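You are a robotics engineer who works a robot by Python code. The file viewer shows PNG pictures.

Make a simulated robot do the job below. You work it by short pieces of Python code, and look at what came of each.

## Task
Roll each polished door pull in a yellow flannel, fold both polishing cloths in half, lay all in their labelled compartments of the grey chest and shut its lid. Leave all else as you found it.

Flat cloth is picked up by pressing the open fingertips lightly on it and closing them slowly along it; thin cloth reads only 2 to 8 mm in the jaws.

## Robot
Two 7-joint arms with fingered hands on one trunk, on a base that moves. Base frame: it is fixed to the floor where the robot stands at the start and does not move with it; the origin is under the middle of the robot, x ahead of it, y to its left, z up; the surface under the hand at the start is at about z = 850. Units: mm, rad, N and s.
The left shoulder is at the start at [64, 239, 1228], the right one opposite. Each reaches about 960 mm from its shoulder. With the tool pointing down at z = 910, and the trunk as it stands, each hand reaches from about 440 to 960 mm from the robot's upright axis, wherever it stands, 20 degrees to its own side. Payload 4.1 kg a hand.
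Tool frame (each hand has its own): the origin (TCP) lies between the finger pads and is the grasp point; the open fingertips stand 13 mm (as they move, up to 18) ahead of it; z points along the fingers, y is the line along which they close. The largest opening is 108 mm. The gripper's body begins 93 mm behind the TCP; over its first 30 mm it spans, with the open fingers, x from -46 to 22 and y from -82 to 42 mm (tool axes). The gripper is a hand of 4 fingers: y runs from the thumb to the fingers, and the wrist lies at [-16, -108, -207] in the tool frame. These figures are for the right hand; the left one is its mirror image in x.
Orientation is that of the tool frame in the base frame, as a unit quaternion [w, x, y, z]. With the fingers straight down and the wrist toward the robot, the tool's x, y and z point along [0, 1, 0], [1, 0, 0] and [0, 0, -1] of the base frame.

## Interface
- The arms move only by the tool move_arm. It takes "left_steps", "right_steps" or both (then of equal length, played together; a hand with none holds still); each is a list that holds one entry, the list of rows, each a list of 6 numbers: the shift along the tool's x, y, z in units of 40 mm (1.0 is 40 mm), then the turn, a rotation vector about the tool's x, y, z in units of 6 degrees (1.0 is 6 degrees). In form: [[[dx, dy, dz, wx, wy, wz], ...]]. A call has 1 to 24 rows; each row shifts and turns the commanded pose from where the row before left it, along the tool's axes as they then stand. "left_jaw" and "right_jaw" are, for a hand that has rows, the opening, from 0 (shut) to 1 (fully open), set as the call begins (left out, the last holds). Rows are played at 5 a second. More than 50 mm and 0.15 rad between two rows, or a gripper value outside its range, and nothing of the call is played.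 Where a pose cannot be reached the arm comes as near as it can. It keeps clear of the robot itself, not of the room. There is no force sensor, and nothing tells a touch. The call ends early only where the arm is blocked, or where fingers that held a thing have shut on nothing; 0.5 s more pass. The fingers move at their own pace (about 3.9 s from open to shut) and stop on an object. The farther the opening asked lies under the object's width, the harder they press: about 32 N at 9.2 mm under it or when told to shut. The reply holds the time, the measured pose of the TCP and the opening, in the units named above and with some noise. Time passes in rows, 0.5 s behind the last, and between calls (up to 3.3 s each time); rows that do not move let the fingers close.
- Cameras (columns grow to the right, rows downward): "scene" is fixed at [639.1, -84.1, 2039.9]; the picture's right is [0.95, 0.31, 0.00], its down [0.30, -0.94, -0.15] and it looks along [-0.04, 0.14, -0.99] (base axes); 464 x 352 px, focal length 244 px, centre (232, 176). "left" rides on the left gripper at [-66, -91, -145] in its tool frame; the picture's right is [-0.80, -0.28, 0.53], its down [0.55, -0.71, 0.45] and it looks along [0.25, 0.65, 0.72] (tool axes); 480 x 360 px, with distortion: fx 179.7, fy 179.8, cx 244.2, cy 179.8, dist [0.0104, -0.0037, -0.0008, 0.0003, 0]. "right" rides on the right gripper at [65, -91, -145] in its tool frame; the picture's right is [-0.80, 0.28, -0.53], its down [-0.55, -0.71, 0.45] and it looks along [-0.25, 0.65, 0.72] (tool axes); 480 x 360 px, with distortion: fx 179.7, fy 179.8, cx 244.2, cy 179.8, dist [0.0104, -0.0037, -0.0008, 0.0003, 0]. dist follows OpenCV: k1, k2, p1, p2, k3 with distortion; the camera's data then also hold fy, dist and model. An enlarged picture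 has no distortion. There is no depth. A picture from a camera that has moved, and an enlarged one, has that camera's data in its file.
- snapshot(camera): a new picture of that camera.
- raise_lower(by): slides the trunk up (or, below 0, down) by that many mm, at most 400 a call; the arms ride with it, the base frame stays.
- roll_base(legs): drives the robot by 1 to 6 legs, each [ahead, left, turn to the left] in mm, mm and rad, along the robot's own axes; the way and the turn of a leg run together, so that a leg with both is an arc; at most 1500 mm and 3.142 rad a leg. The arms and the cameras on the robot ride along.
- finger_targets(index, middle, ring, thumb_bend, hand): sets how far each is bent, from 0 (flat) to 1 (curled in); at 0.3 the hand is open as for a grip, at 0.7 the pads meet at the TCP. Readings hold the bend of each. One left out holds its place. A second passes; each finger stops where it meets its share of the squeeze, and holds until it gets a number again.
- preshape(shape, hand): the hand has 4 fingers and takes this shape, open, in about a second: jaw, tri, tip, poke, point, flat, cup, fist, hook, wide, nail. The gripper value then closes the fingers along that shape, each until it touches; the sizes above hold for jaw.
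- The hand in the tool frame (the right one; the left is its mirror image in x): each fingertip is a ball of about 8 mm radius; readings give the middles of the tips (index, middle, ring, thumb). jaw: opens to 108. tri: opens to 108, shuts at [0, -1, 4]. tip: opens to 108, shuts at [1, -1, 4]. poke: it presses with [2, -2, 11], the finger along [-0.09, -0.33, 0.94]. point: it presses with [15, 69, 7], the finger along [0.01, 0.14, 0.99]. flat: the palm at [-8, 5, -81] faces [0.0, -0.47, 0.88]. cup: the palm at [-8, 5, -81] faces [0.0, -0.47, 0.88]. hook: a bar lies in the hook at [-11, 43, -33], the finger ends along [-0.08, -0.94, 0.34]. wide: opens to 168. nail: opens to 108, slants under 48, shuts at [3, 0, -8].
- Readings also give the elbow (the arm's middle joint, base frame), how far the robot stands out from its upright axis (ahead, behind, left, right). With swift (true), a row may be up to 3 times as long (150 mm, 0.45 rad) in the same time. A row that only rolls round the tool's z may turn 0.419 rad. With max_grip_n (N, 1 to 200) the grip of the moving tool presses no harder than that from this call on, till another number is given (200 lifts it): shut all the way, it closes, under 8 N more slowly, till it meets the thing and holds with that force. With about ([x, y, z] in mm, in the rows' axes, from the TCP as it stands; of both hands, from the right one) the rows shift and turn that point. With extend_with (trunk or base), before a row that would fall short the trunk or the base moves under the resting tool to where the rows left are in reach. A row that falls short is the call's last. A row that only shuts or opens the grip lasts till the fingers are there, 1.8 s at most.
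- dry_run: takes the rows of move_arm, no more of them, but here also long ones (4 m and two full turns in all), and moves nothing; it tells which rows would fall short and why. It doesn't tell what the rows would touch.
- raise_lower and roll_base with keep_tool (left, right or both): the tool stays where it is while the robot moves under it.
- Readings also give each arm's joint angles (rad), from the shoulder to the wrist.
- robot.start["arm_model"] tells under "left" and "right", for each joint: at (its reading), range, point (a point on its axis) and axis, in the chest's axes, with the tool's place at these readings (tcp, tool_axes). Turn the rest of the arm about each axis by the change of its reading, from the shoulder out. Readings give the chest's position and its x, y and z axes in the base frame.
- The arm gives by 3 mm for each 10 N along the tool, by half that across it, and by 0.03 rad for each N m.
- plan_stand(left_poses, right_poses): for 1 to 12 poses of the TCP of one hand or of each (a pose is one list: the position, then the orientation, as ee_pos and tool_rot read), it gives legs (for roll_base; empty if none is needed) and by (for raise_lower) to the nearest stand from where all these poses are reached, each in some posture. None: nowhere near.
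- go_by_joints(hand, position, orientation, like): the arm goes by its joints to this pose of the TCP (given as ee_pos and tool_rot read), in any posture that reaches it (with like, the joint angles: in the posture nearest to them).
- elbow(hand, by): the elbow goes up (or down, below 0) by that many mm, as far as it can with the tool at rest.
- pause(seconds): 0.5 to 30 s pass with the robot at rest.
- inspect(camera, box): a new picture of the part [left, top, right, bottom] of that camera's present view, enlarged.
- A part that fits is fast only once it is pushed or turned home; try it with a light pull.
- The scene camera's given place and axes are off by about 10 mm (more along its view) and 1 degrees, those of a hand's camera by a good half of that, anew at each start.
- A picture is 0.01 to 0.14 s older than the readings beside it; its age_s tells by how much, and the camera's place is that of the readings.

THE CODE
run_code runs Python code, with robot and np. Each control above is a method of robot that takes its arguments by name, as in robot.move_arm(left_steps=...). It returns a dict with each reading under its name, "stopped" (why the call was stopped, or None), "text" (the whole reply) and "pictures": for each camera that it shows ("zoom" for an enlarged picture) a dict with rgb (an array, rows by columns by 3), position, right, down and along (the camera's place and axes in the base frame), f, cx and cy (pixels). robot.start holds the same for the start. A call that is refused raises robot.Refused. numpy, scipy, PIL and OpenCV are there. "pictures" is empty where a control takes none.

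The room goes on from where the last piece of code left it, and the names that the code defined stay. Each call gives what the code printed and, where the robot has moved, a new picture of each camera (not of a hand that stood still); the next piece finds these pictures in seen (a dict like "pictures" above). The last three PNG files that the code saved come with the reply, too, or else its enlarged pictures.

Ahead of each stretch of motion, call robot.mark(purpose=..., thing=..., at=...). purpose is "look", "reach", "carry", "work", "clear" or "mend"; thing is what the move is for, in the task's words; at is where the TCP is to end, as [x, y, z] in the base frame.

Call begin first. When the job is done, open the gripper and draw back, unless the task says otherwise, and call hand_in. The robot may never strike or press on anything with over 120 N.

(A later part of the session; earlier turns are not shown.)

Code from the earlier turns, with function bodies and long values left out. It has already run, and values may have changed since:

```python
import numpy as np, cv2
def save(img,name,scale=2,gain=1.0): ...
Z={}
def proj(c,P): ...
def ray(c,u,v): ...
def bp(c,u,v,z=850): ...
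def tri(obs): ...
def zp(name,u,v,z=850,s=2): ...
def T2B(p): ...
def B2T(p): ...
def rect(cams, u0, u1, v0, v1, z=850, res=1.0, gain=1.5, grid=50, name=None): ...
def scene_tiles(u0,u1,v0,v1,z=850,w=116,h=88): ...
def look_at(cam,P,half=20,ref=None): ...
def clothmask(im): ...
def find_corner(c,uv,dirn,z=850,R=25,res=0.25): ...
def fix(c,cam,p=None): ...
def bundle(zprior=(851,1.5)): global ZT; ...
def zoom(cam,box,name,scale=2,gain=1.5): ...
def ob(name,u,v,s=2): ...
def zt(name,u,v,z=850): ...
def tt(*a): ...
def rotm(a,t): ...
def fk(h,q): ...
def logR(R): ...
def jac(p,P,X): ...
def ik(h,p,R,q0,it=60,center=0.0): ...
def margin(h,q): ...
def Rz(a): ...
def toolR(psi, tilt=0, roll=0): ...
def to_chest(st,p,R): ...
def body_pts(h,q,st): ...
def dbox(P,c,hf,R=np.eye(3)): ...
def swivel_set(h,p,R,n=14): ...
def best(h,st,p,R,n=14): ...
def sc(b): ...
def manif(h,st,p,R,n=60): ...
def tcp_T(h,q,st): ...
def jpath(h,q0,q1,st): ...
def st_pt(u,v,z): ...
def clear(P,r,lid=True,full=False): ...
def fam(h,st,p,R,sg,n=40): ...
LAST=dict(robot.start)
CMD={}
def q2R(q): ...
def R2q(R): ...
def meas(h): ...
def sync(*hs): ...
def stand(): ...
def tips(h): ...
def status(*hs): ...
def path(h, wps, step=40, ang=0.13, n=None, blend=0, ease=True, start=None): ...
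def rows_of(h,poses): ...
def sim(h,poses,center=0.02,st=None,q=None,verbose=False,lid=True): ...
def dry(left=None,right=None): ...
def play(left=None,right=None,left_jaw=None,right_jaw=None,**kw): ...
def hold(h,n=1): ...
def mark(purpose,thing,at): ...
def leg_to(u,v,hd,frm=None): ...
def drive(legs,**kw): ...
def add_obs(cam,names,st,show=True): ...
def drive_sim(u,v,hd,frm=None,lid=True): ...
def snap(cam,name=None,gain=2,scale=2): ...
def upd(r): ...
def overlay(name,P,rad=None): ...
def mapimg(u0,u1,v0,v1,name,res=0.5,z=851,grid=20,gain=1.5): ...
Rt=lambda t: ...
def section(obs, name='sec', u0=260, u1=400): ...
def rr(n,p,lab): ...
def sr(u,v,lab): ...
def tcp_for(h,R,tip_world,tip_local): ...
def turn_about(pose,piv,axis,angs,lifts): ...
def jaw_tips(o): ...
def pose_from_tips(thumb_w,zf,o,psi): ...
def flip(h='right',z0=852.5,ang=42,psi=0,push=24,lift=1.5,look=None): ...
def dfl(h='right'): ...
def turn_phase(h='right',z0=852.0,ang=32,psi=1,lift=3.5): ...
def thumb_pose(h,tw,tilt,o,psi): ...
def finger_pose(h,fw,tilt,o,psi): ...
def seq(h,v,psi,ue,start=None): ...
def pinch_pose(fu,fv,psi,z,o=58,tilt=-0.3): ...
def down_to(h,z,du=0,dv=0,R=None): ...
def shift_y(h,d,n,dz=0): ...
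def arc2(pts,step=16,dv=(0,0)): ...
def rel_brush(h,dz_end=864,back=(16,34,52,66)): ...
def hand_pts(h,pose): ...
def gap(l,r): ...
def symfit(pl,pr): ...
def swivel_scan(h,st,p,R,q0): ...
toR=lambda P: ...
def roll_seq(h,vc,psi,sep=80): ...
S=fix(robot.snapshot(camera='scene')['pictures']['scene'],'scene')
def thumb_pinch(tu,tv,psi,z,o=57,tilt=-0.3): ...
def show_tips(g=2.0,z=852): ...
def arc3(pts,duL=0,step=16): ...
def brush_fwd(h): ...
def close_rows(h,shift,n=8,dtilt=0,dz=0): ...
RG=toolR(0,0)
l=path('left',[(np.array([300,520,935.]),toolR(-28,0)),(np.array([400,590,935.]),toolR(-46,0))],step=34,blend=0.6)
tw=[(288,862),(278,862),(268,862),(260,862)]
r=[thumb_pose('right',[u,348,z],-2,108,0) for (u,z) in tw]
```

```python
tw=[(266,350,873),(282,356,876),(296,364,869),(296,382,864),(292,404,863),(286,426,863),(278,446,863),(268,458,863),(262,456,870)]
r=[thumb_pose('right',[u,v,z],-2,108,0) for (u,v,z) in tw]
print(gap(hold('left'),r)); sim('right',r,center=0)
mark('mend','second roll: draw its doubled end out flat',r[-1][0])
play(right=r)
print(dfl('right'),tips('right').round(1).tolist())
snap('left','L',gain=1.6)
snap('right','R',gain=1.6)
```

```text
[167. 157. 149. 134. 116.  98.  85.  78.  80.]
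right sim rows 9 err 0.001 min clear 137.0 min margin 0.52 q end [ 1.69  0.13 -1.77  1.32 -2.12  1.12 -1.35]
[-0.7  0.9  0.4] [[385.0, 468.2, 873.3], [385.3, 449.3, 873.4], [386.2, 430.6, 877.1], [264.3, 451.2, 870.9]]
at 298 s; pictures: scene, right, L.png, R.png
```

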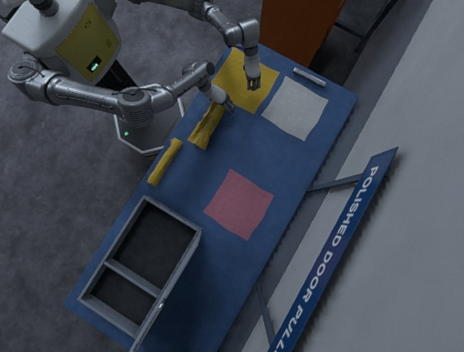

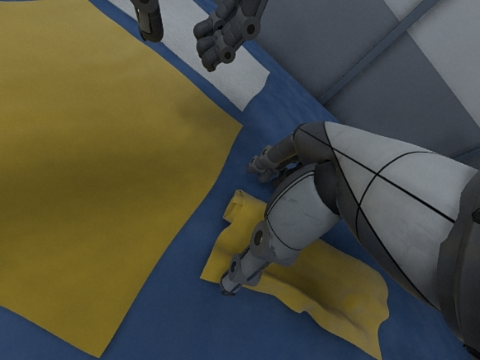

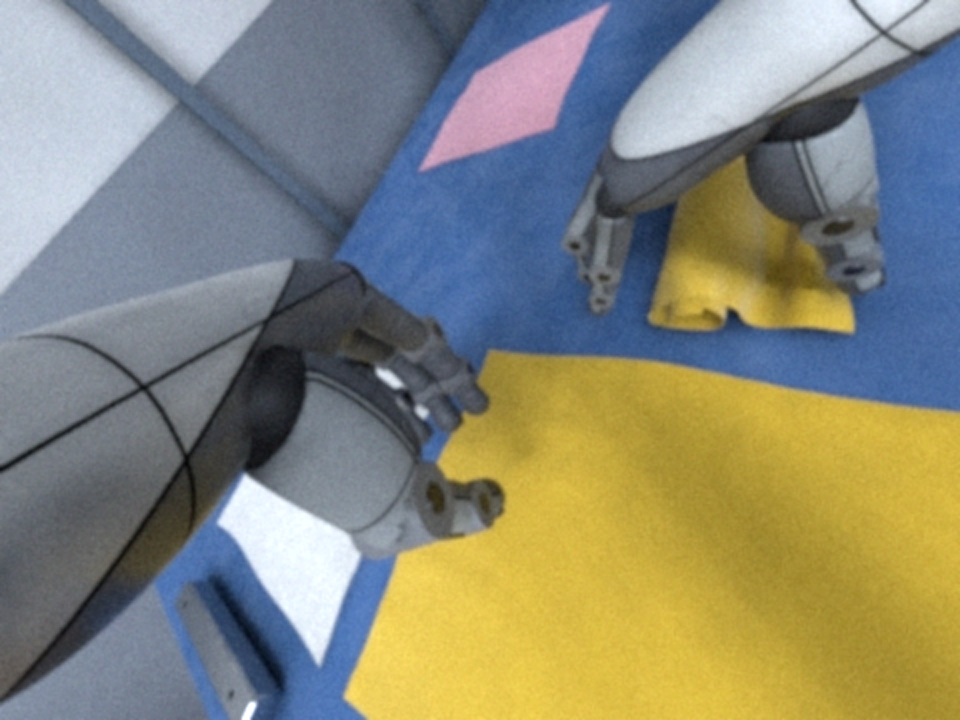

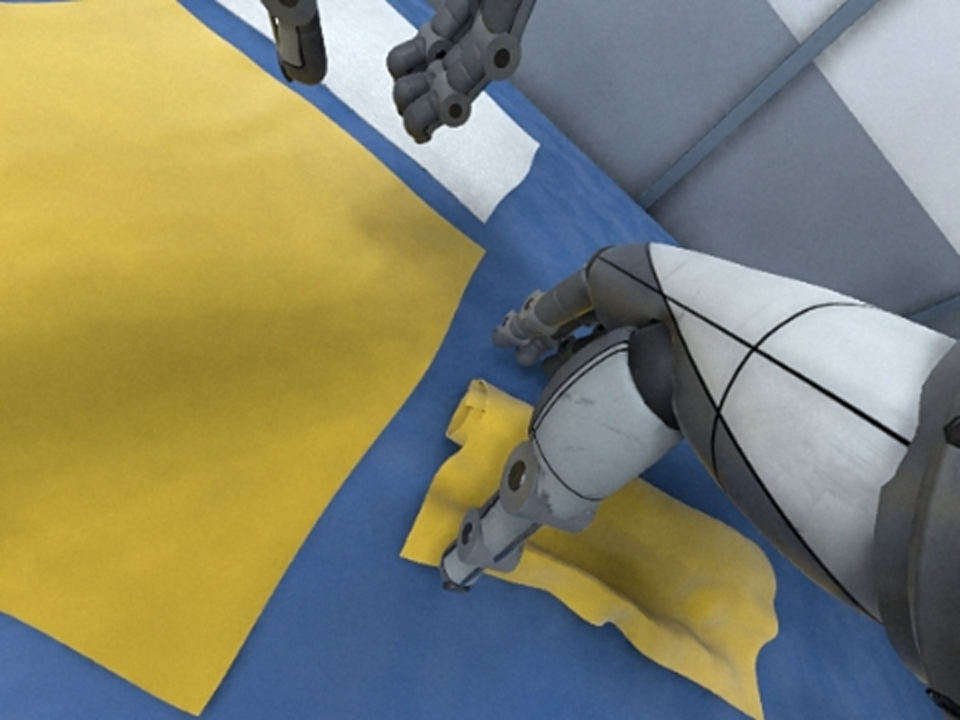

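```python
G=np.array([335,351,870.])
mark('reach','second roll',G)
r=path('right',[(np.array([330,430,884.]),None),(G+[0,14,14],RG),(G+[0,0,8],RG),(G,RG)],n=10,blend=0.3)
play(right=r,right_jaw=0.58)
print(LAST['right_opening'],dfl('right'),tips('right').round(1).tolist())
snap('left','L',gain=1.6)
snap('right','R',gain=1.6)
mapimg(220,420,180,530,'m',z=865)
```

```text
62.6 [-0.6  1.1 -0.4] [[374.1, 361.5, 865.9], [373.4, 342.7, 866.3], [374.2, 323.9, 868.8], [294.7, 348.4, 866.7]]
at 301 s; pictures: scene, right, L.png, R.png, m.png
```

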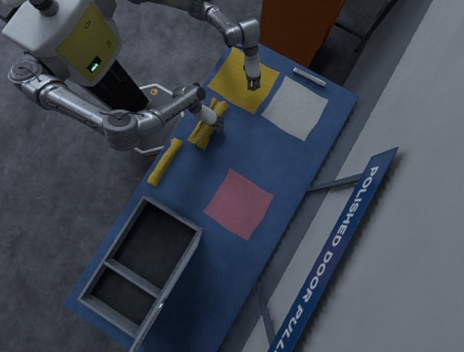

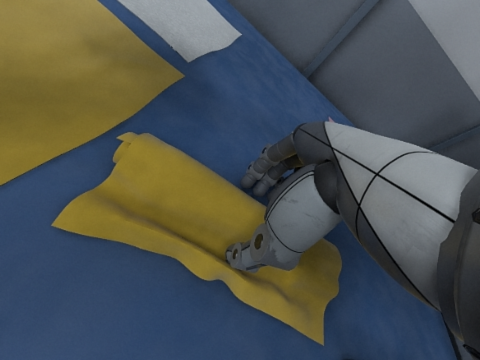

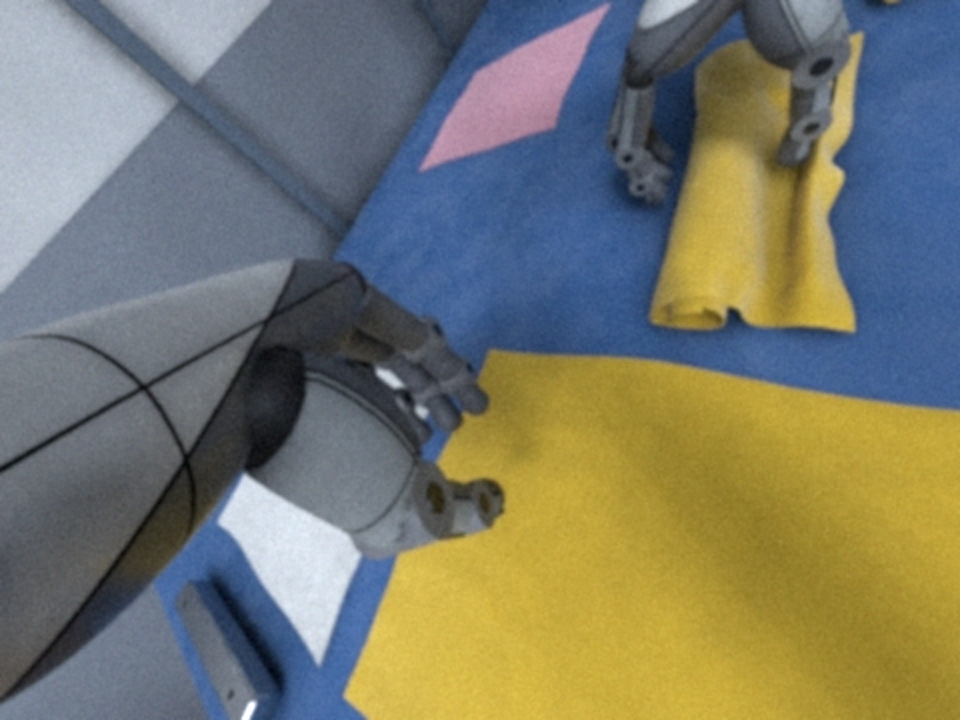

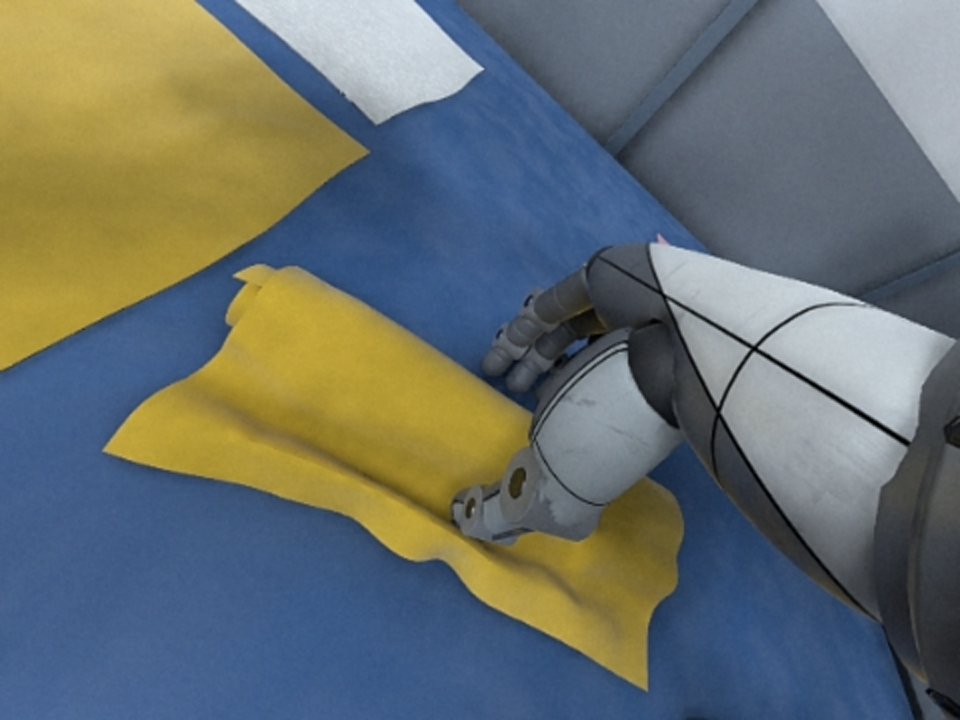

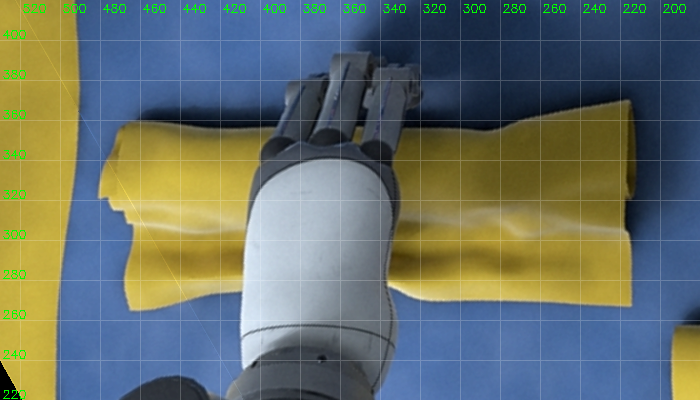

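```python
mark('work','second roll: tuck the tail under',[362,351,922])
play(right=shift_y('right',2,9),right_jaw=0.15,max_grip_n=20)
print(LAST['right_opening'],dfl('right'),tips('right').round(1).tolist())
if 17<LAST['right_opening']<26:
    r=path('right',[(np.array([341,351,888.]),None),(np.array([352,351,910.]),toolR(0,-10)),(np.array([362,351,922.]),toolR(0,-20))],step=12,ang=0.08,blend=0.5)
    sim('right',r,center=0); play(right=r)
print(LAST['right_opening'],dfl('right'))
snap('right','R',gain=1.6)
zoom('left',[280,0,460,180],'Lz')
```

```text
18.9 [-1.1  0.8  1.2] [[353.6, 360.3, 866.2], [353.1, 341.9, 866.4], [353.1, 324.9, 870.4], [313.5, 350.9, 867.5]]
right sim rows 7 err 0.001 min clear 148.0 min margin 0.37 q end [ 1.76  0.35 -1.87  1.71 -2.49  1.27 -1.03]
18.9 [-1.4  0.1  0.1]
at 307 s; pictures: scene, right, R.png, Lz.png
```

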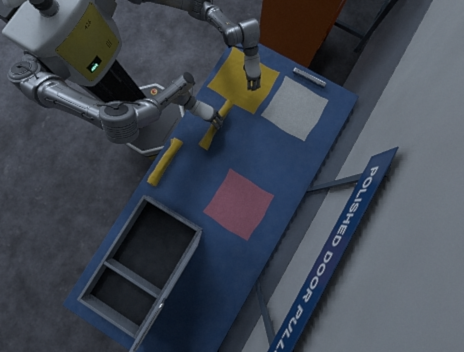

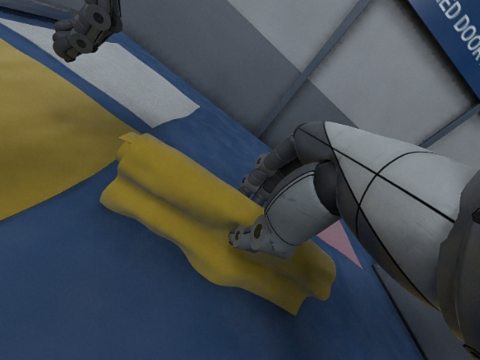

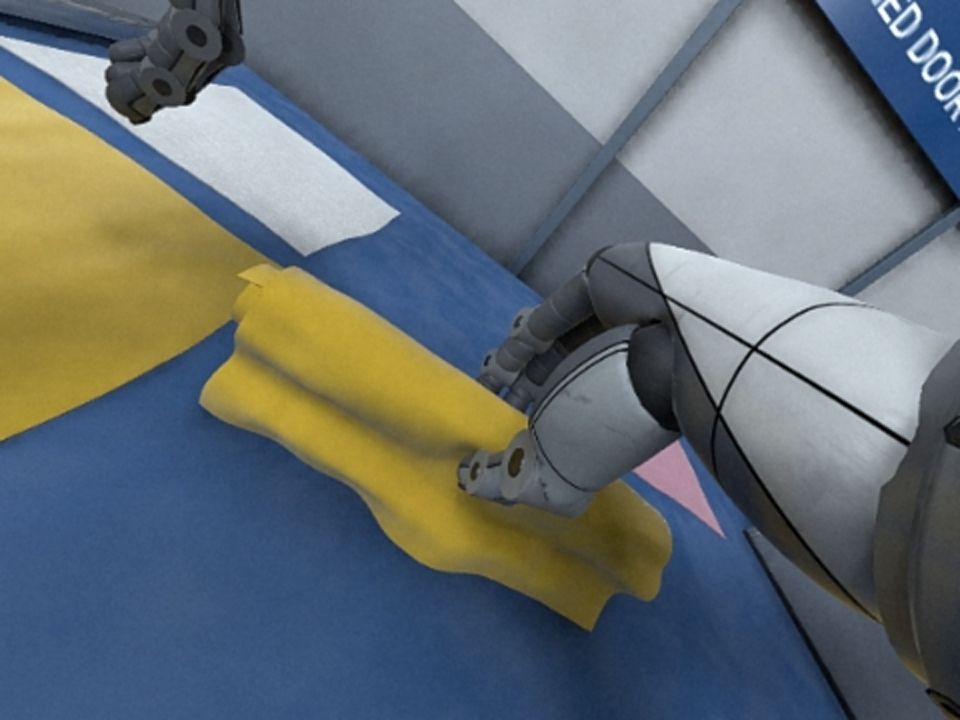

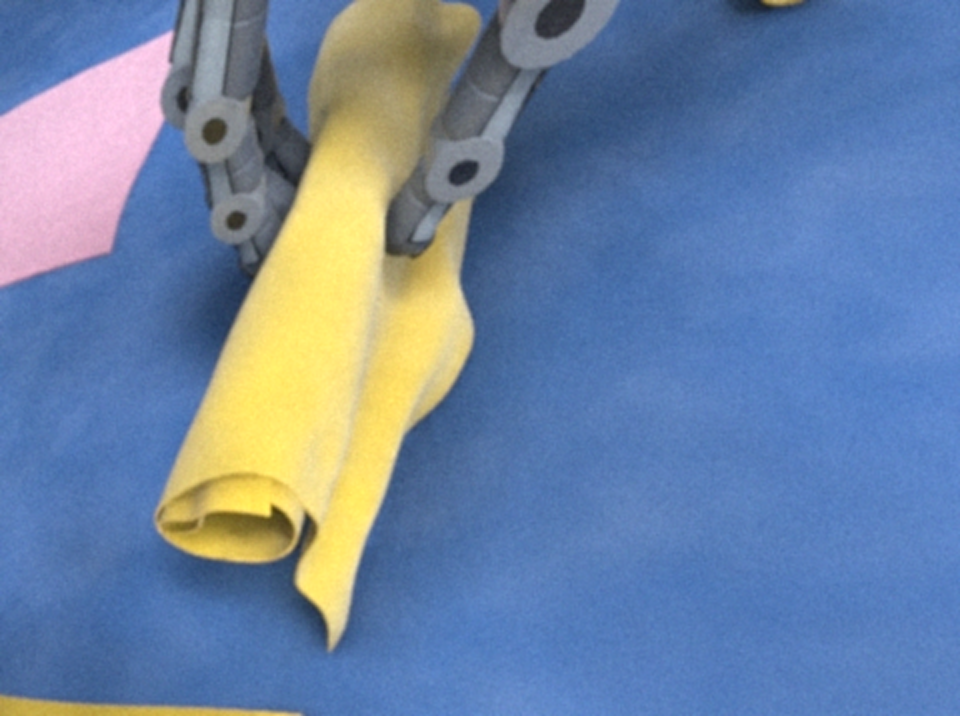

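```python
print(tt(('Lz',331,652),('R',205,408)))
mark('work','second roll: tuck the tail under',[280,351,872])
r=path('right',[(np.array([358,351,918.]),toolR(0,-32)),(np.array([338,351,908.]),toolR(0,-34)),(np.array([314,351,900.]),toolR(0,-30))],step=11,ang=0.1,blend=0.4)
sim('right',r,center=0); play(right=r)
print(LAST['right_opening'],dfl('right'))
snap('right','R',gain=1.6)
zoom('left',[300,20,480,200],'Lz')
```

```text
(array([350.3, 468.9, 847.9]), array([0.3, 0.3]))
right sim rows 8 err 0.0 min clear 105.0 min margin 0.12 q end [ 1.7   0.24 -1.93  1.85 -2.69  1.58 -0.83]
18.9 [-0.8  0.1 -0.4]
at 310 s; pictures: scene, right, R.png, Lz.png
```

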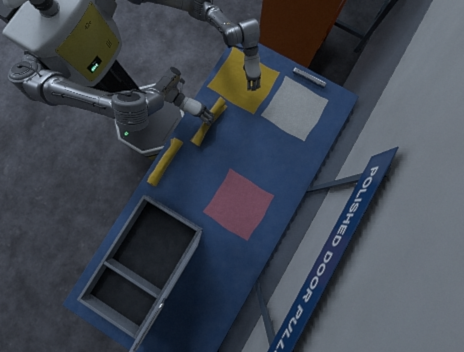

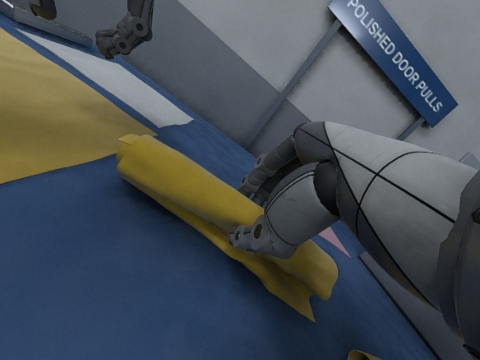

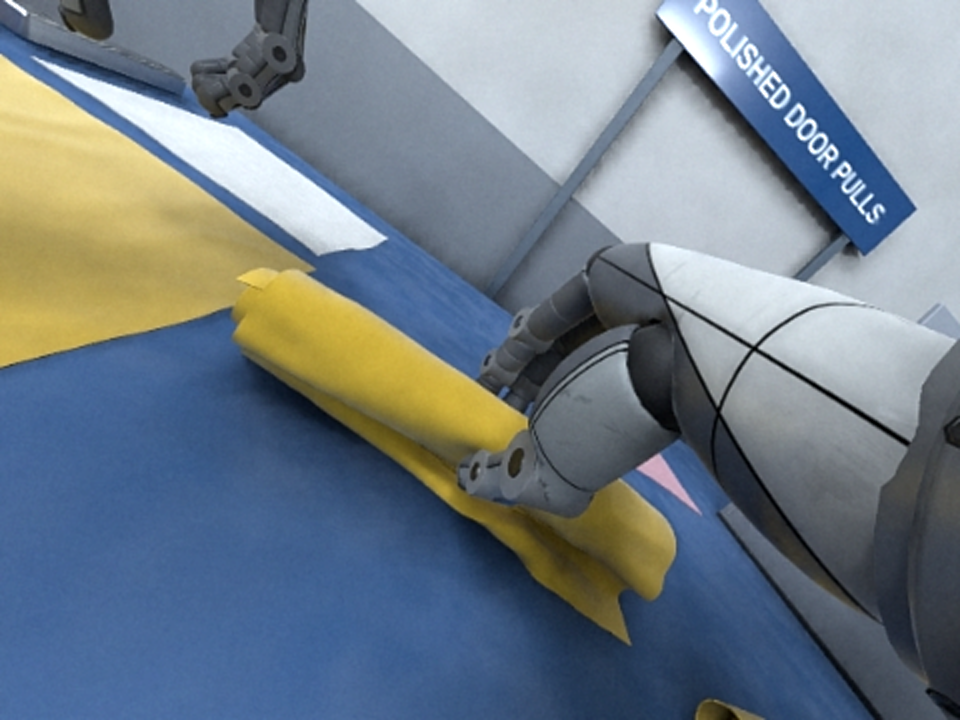

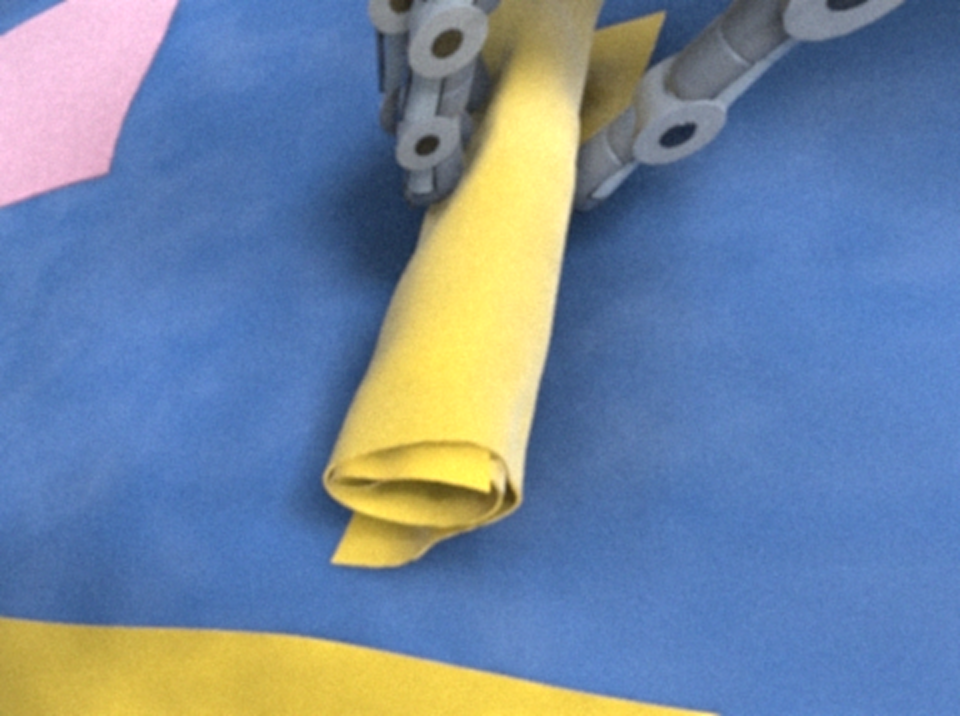

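```python
r=path('right',[(np.array([306,351,906.]),toolR(0,-32,-7)),(np.array([290,351,901.]),toolR(0,-30,-5))],step=9,ang=0.07,blend=0.4)
sim('right',r,center=0); play(right=r)
print(LAST['right_opening'],dfl('right'))
snap('right','R',gain=1.6)
zoom('left',[300,20,480,200],'Lz')
```

```text
right sim rows 5 err 0.001 min clear 104.0 min margin 0.24 q end [ 1.76  0.15 -1.96  1.85 -2.56  1.65 -0.8 ]
18.9 [-0.7 -0.1 -0.2]
at 315 s; pictures: scene, right, R.png, Lz.png
```

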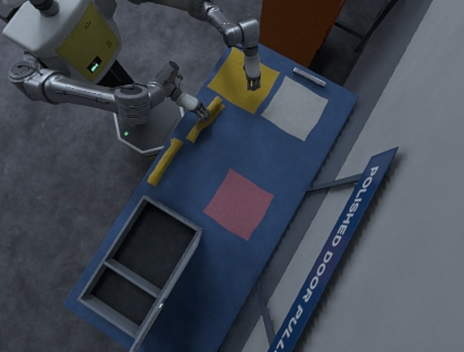

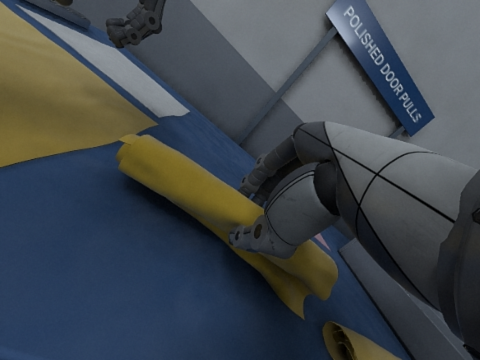

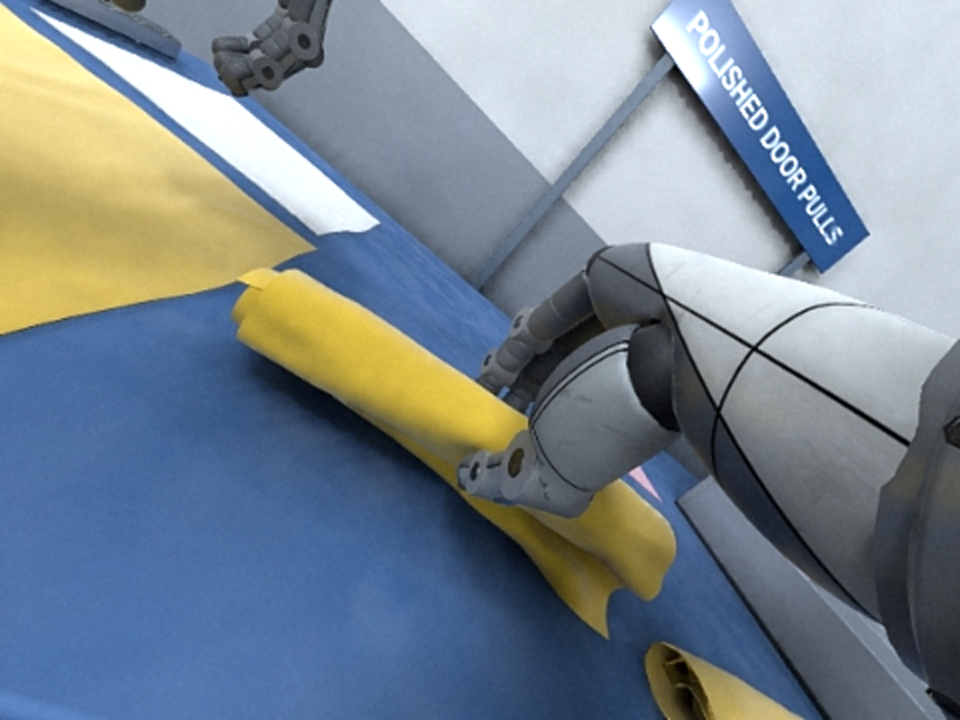

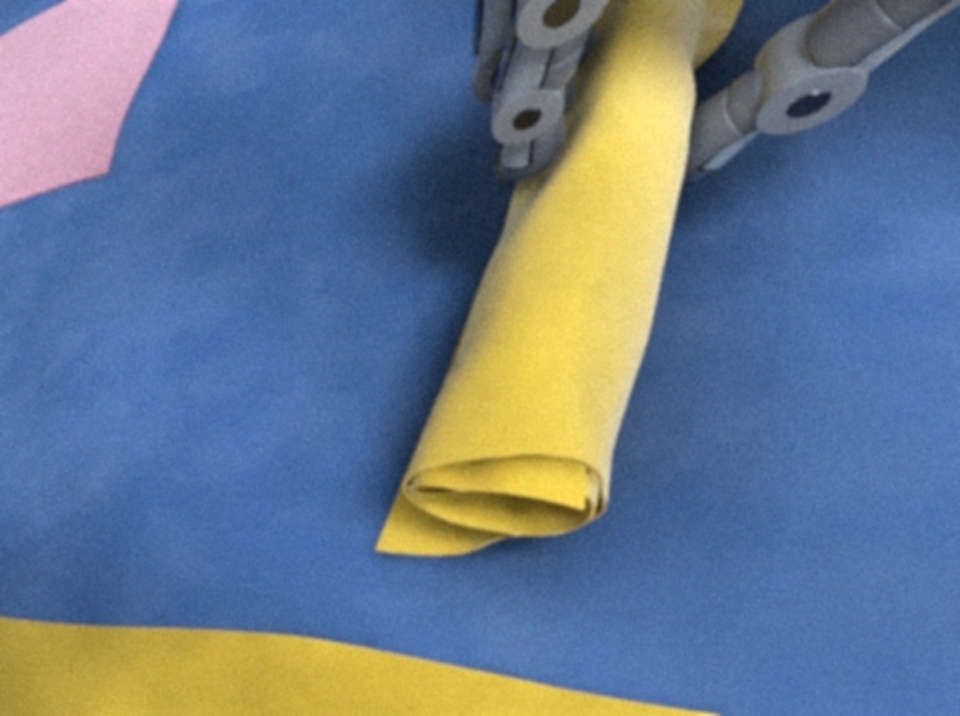

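```python
mark('work','second roll: set it on its tail',[246,353,872])
r=path('right',[(np.array([272,352,896.]),toolR(0,-30,-3)),(np.array([257,353,886.]),toolR(0,-20,0)),(np.array([249,353,877.]),toolR(0,-6,0)),(np.array([246,353,872.]),toolR(0,0,0))],step=9,ang=0.1,blend=0.4)
sim('right',r,center=0); play(right=r)
print(LAST['right_opening'],dfl('right'))
snap('right','R',gain=1.6)
mapimg(160,340,180,530,'m',z=865)
```

```text
right sim rows 9 err 0.0 min clear 110.0 min margin 0.28 q end [ 1.72  0.35 -1.85  1.81 -2.22  1.2  -1.07]
19.1 [-0.4 -0.5  1.2]
at 318 s; pictures: scene, right, R.png, m.png
```

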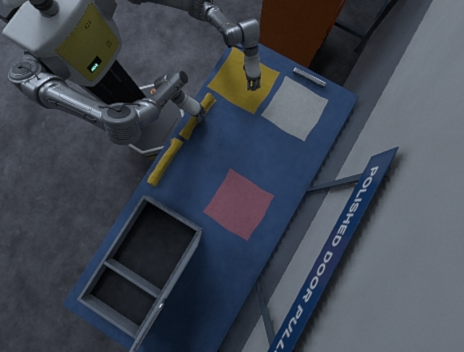

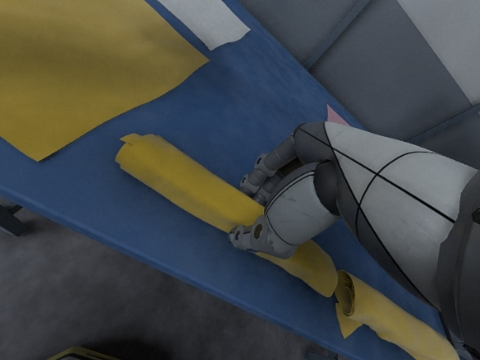

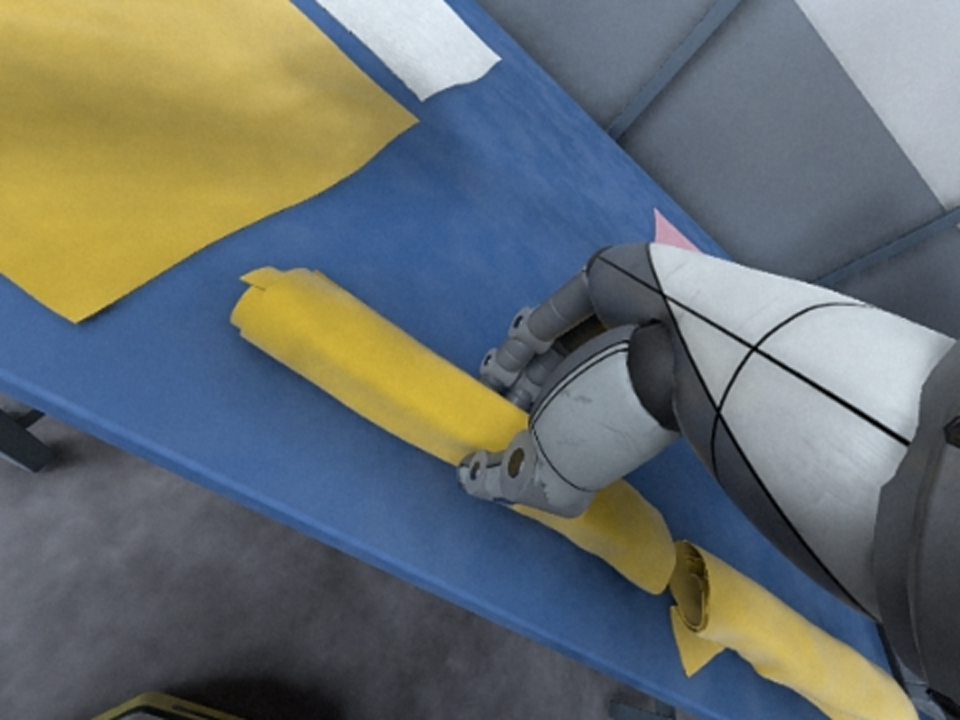

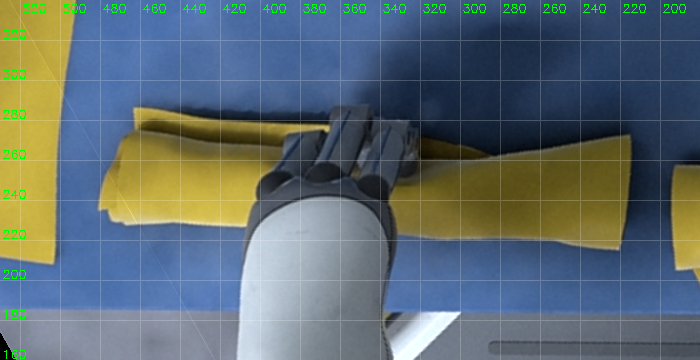

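```python
mark('clear','second roll',[250,335,950])
p=CMD['right'][0]
r=hold('right',4)+path('right',[(p+[0,0,25],None),(np.array([250,335,950.]),None)],step=30)
play(right=r,right_jaw=0.5)
status()
mapimg(170,760,470,880,'m',z=873,res=0.7)
snap('left','L',gain=1.6)
```

```text
t 321.1 stand [-2.6850e+02  3.0310e+02 -5.0000e-01  1.2277e+03] stopped: None
left [399.4 589.7 934.8] cmd-meas [0.6 0.3 0.2] [-0.  -0.2 -0.1] open 31.9 [0.58, 0.58, 0.58, 0.58] q [ 0.58  0.74 -0.26  1.79  1.09 -1.43 -0.2 ] elbow [  28.  768. 1013.] clear 148
right [249.2 335.4 949.7] cmd-meas [ 0.8 -0.4  0.3] [ 0.2  0.  -0.1] open 54.2 [0.5, 0.5, 0.5, 0.5] q [ 1.85  0.48 -1.79  1.92 -2.1   1.21 -1.14] elbow [ 184.   57. 1360.] clear 225
at 321 s; pictures: scene, right, m.png, L.png
```

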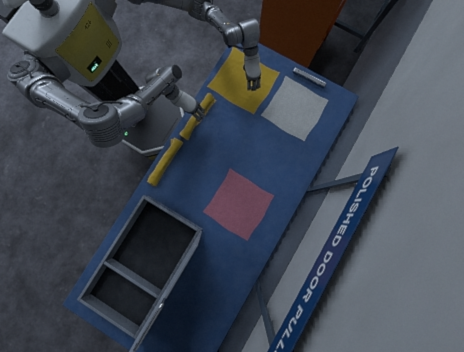

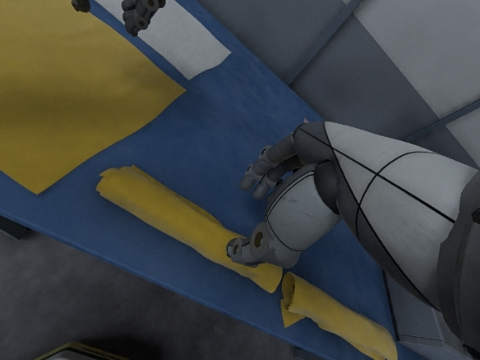

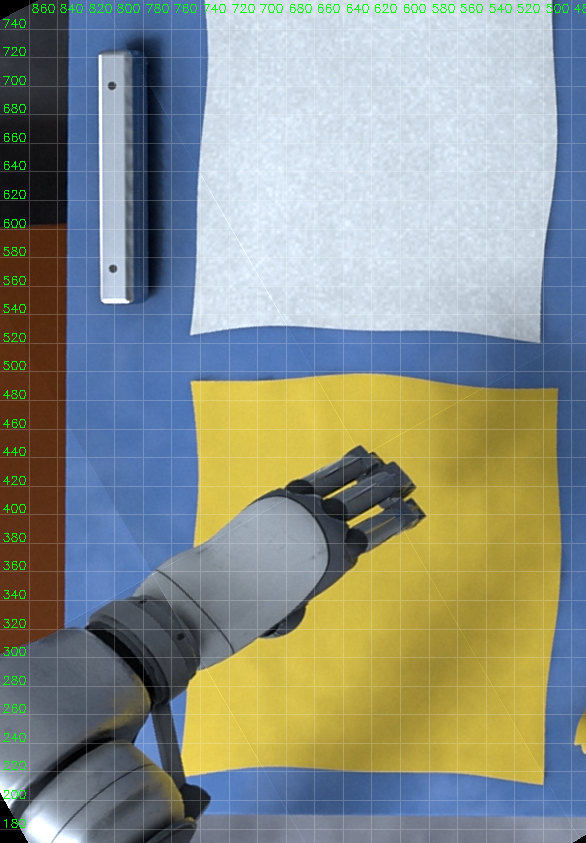

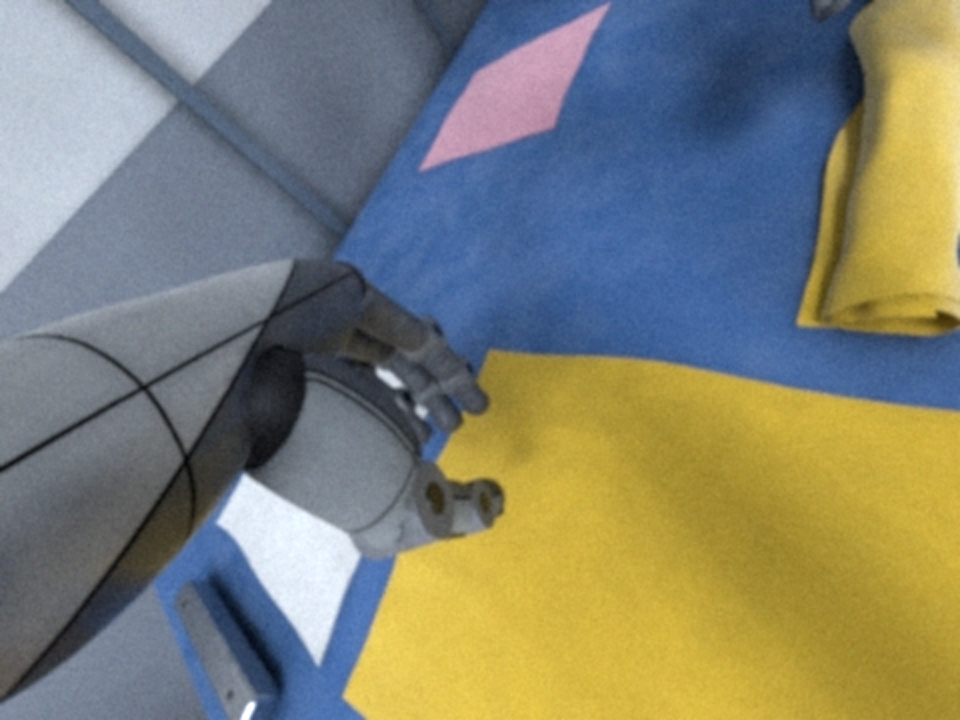

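```python
zoom('scene',[250,0,370,90],'S2',gain=3.5)
print(zt('L',230,694,873.5),zt('L',185,604,873.5))
for S_ in [(-235,590,0),(-200,590,0),(-150,570,0)]:
  for roll in (0,10,18):
    st=(S_[0],S_[1],np.radians(S_[2]),1227)
    p0=tcp_T('left',np.array(LAST['left_joint angles']),st)[:2]
    pl=path('left',[(np.array([622,803,905.]),toolR(-90,0,roll)),(np.array([622,803,867.]),None)],start=p0)
    print(S_,roll); q=sim('left',pl,st=st,center=0); P_,r_=body_pts('left',q,st); print('   max v',(P_[:,1]+r_).max().round())
```

```text
[575.2 801.3 873.5] [702.4 801.2 873.5]
(-235, 590, 0) 0
left sim rows 8 err 0.293 min clear 151.0 min margin 0.43 q end [ 1.24  0.42 -0.7   0.46  1.59 -1.44 -1.45]
   max v 971.0
(-235, 590, 0) 10
left sim rows 9 err 0.16 min clear 131.0 min margin 0.59 q end [ 1.14  0.48 -0.69  0.69  1.58 -1.28 -1.44]
   max v 985.0
(-235, 590, 0) 18
left sim rows 9 err 0.087 min clear 115.0 min margin 0.52 q end [ 1.18  0.44 -0.68  0.55  1.59 -1.18 -1.61]
   max v 979.0
(-200, 590, 0) 0
left sim rows 8 err 0.156 min clear 148.0 min margin 0.01 q end [ 1.37  0.3  -0.67  0.04  1.6  -1.45 -1.69]
   max v 975.0
(-200, 590, 0) 10
left sim rows 9 err 0.042 min clear 130.0 min margin 0.03 q end [ 1.36  0.31 -0.64  0.06  1.61 -1.31 -1.8 ]
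   max v 981.0
(-200, 590, 0) 18
left sim rows 9 err 0.0 min clear 117.0 min margin 0.59 q end [ 1.05  0.45 -0.47  0.76  1.37 -1.26 -1.51]
   max v 993.0
(-150, 570, 0) 0
left sim rows 8 err 0.002 min clear 140.0 min margin 0.33 q end [ 1.23  0.41 -0.56  0.36  1.51 -1.48 -1.55]
   max v 986.0
(-150, 570, 0) 10
left sim rows 9 err 0.0 min clear 130.0 min margin 0.57 q end [ 0.96  0.53 -0.45  0.97  1.39 -1.4  -1.34]
   max v 1010.0
(-150, 570, 0) 18
left sim rows 9 err 0.001 min clear 117.0 min margin 0.59 q end [ 0.85  0.57 -0.44  1.17  1.34 -1.3  -1.32]
   max v 1034.0
at 321 s; pictures: S2.png
```

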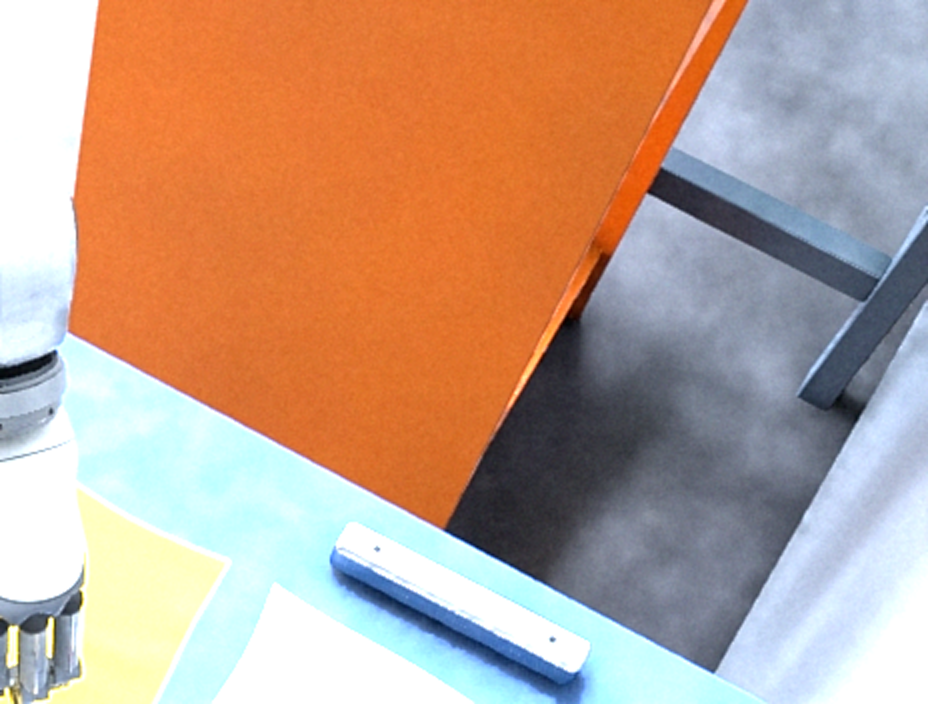

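```python
cs=B2T(S['position']); print('cam',cs.round())
print('far foot',zt('S2',578,320,0))
for nm,pts in [('near panel right edge',[(446,527),(600,228),(712,0)]),('far panel right edge',[(578,320),(748,0)]),('near panel left edge',[(72,310),(97,0)])]:
    for px in pts:
        P_=zt('S2',*px,850); print(nm,P_[:2],'slope',round((P_[0]-cs[0])/(P_[1]-cs[1]),4))
print(list(Z.keys()))
for S_ in [(-120,620,0),(-120,560,15),(-170,620,15),(-200,640,20)]:
  for roll in (0,-10):
    st=(S_[0],S_[1],np.radians(S_[2]),1227)
    p0=tcp_T('right',np.array(LAST['right_joint angles']),st)[:2]
    pl=path('right',[(np.array([626,803,905.]),toolR(90,0,roll)),(np.array([626,803,867.]),None)],start=p0)
    print(S_,roll,end=' '); q=sim('right',pl,st=st,center=0)
```

```text
cam [ 643.   52. 2033.]
far foot [ 586.3 1729.9   -0. ]
near panel right edge [603.3 852.4] slope -0.0501
near panel right edge [ 591.7 1096. ] slope -0.0495
near panel right edge [ 579.3 1286.7] slope -0.0519
far panel right edge [ 610.2 1028.4] slope -0.034
far panel right edge [ 600.8 1298.7] slope -0.0342
near panel left edge [309.1 866.7] slope -0.4103
near panel left edge [ 209.1 1079.2] slope -0.4228
['pullsR', 'pullL', 'chest', 'r1', 'l1', 'lid', 'body', 'rhand', 'hinge', 'r2', 'r3', 'col', 'chest1', 'l2', 's2', 'l3', 'right', 'left', 'L', 'R', 'L0', 'Lz', 'Rz', 'S1', 'S2', 'R0']
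(-120, 620, 0) 0 right sim rows 14 err 1.933 min clear 149.0 min margin 0.01 q end [ 1.51 -0.15 -2.56  0.05  0.75  1.28 -2.99]
(-120, 620, 0) -10 right sim rows 15 err 1.629 min clear 138.0 min margin 0.01 q end [ 1.39 -0.17 -1.92  0.04 -0.36  1.02 -2.99]
(-120, 560, 15) 0 right sim rows 12 err 1.502 min clear 161.0 min margin 0.01 q end [ 1.4  -0.04 -1.48  0.04 -0.85  1.14 -2.99]
(-120, 560, 15) -10 right sim rows 13 err 1.666 min clear 167.0 min margin 0.01 q end [ 1.37  0.02 -1.    0.04 -1.19  0.96 -2.99]
(-170, 620, 15) 0 right sim rows 12 err 1.603 min clear 159.0 min margin 0.01 q end [ 1.37  0.1  -1.62  0.08 -0.73  1.12 -2.99]
(-170, 620, 15) -10 right sim rows 13 err 1.695 min clear 159.0 min margin 0.01 q end [ 1.35  0.09 -1.29  0.04 -0.9   0.99 -2.99]
(-200, 640, 20) 0 right sim rows 12 err 1.639 min clear 173.0 min margin 0.01 q end [ 1.38  0.08 -1.4   0.04 -0.92  1.28 -2.99]
(-200, 640, 20) -10 right sim rows 12 err 1.718 min clear 164.0 min margin 0.01 q end [ 1.32  0.2  -1.19  0.04 -0.97  1.02 -2.99]
at 321 s; pictures: none, as the robot has not moved
```

```python
mark('reach','third door pull',[624,801,867])
r=path('right',[(np.array([240,150,950.]),toolR(6,-0.3))],step=42)
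play(right=r,right_jaw=0.54)
drive([leg_to(-125,572,0)],keep_tool='left')
status()
snap('left','L',gain=2); snap('right','R',gain=2)
```

```text
t 329.3 stand [-1.2420e+02  5.7320e+02 -3.0000e-01  1.2273e+03] stopped: None
left [397.1 584.3 935.9] cmd-meas [0. 0. 0.] [0. 0. 0.] open 31.9 [0.58, 0.58, 0.58, 0.58] q [ 0.58  0.36 -0.69  2.24  0.56 -1.66  0.4 ] elbow [184. 904. 938.] clear 19
right [384.4 423.4 949.7] cmd-meas [0. 0. 0.] [0. 0. 0.] open 57.8 [0.48, 0.49, 0.49, 0.49] q [ 1.83  0.98 -1.98  2.23 -2.33  0.99 -1.29] elbow [ 267.  150. 1385.] clear 224
at 329 s; pictures: scene, right, left, L.png, R.png
```

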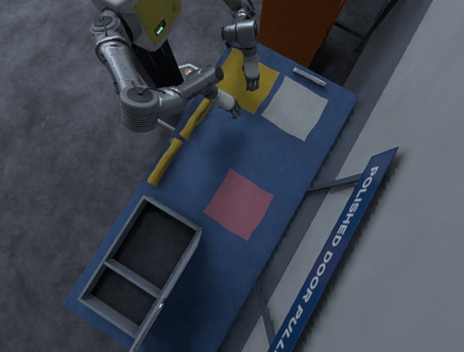

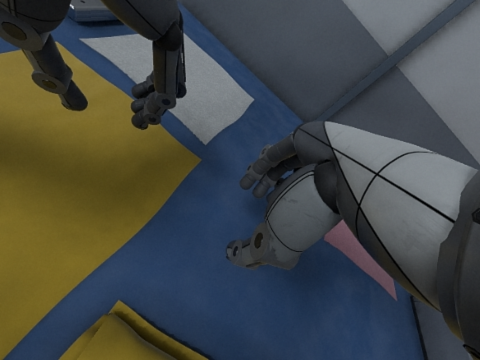

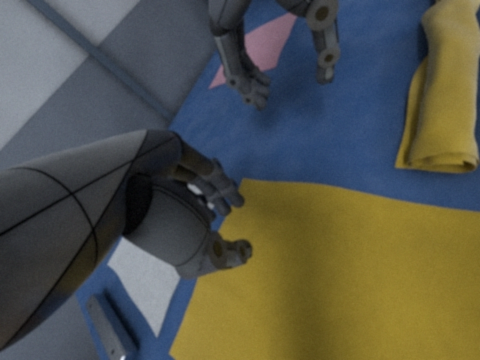

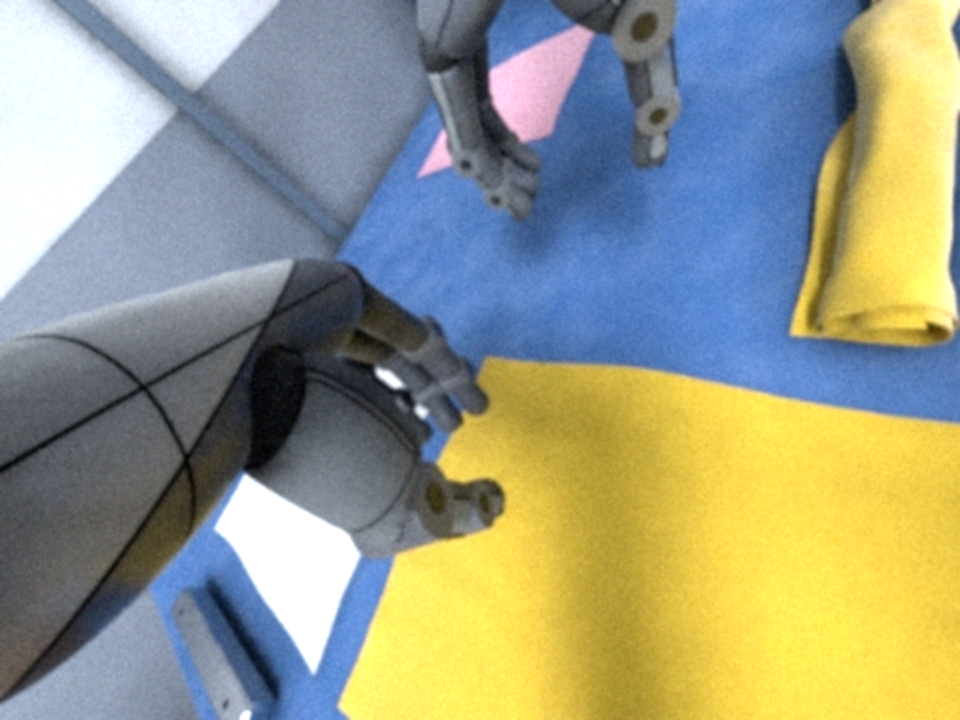

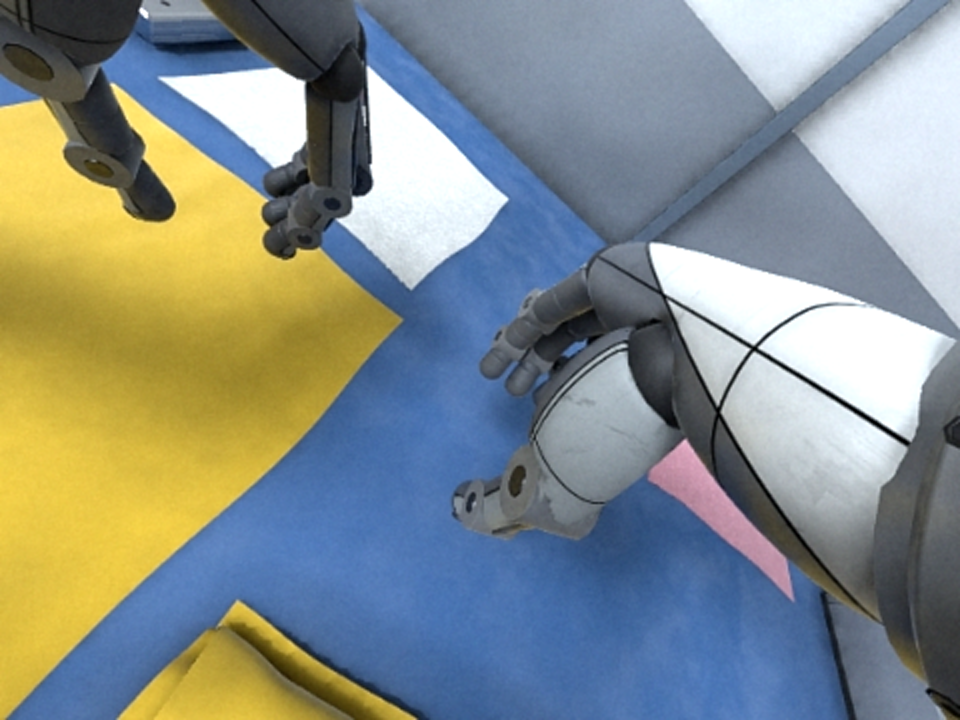

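```python
c0=fix(Z['L'],'left'); pm,Rm=meas('left')
def ray_from(pose,px):
    # direction of pixel px (2x picture) of the left camera, had the tool stood at pose
    P0=B2T(c0['position']); P1=zt('L',px[0],px[1],P0[2]-100); P2=zt('L',px[0],px[1],P0[2]+100)
    ax=B2T(c0['position']+c0['along'])-P0
    d=P1-P0 if (P1-P0)@ax>0 else P2-P0
    p,R=pose; return p+R@(Rm.T@(P0-pm)), R@(Rm.T@d)/np.linalg.norm(d)
for pose,pxs in [((np.array([321.4,338.2,869.1]),toolR(-1,-7,10)),[(2,606),(150,600)]),((np.array([230.1,434,904.8]),toolR(-10,-0.3)),[(2,700),(140,610)]),((np.array([339,428,892.]),toolR(-9,-3.5)),[(2,718),(78,708)])]:
    for px in pxs:
        o_,d=ray_from(pose,px)
        for k in (-0.0503,):
            t=(cs[0]+k*(o_[1]-cs[1])-o_[0])/(d[0]-k*d[1]); print(px,(o_+t*d).round(),d.round(2))
```

```text
(2, 606) [ 581. 1286. 1010.] [0.33 0.94 0.03]
(150, 600) [ 584. 1239.  822.] [ 0.34  0.93 -0.15]
(2, 700) [ 572. 1474.  769.] [ 0.36  0.9  -0.23]
(140, 610) [ 584. 1226.  698.] [ 0.44  0.83 -0.34]
(2, 718) [ 580. 1303.  797.] [ 0.34  0.91 -0.22]
(78, 708) [ 581. 1295.  714.] [ 0.34  0.89 -0.3 ]
at 329 s; pictures: none, as the robot has not moved
```

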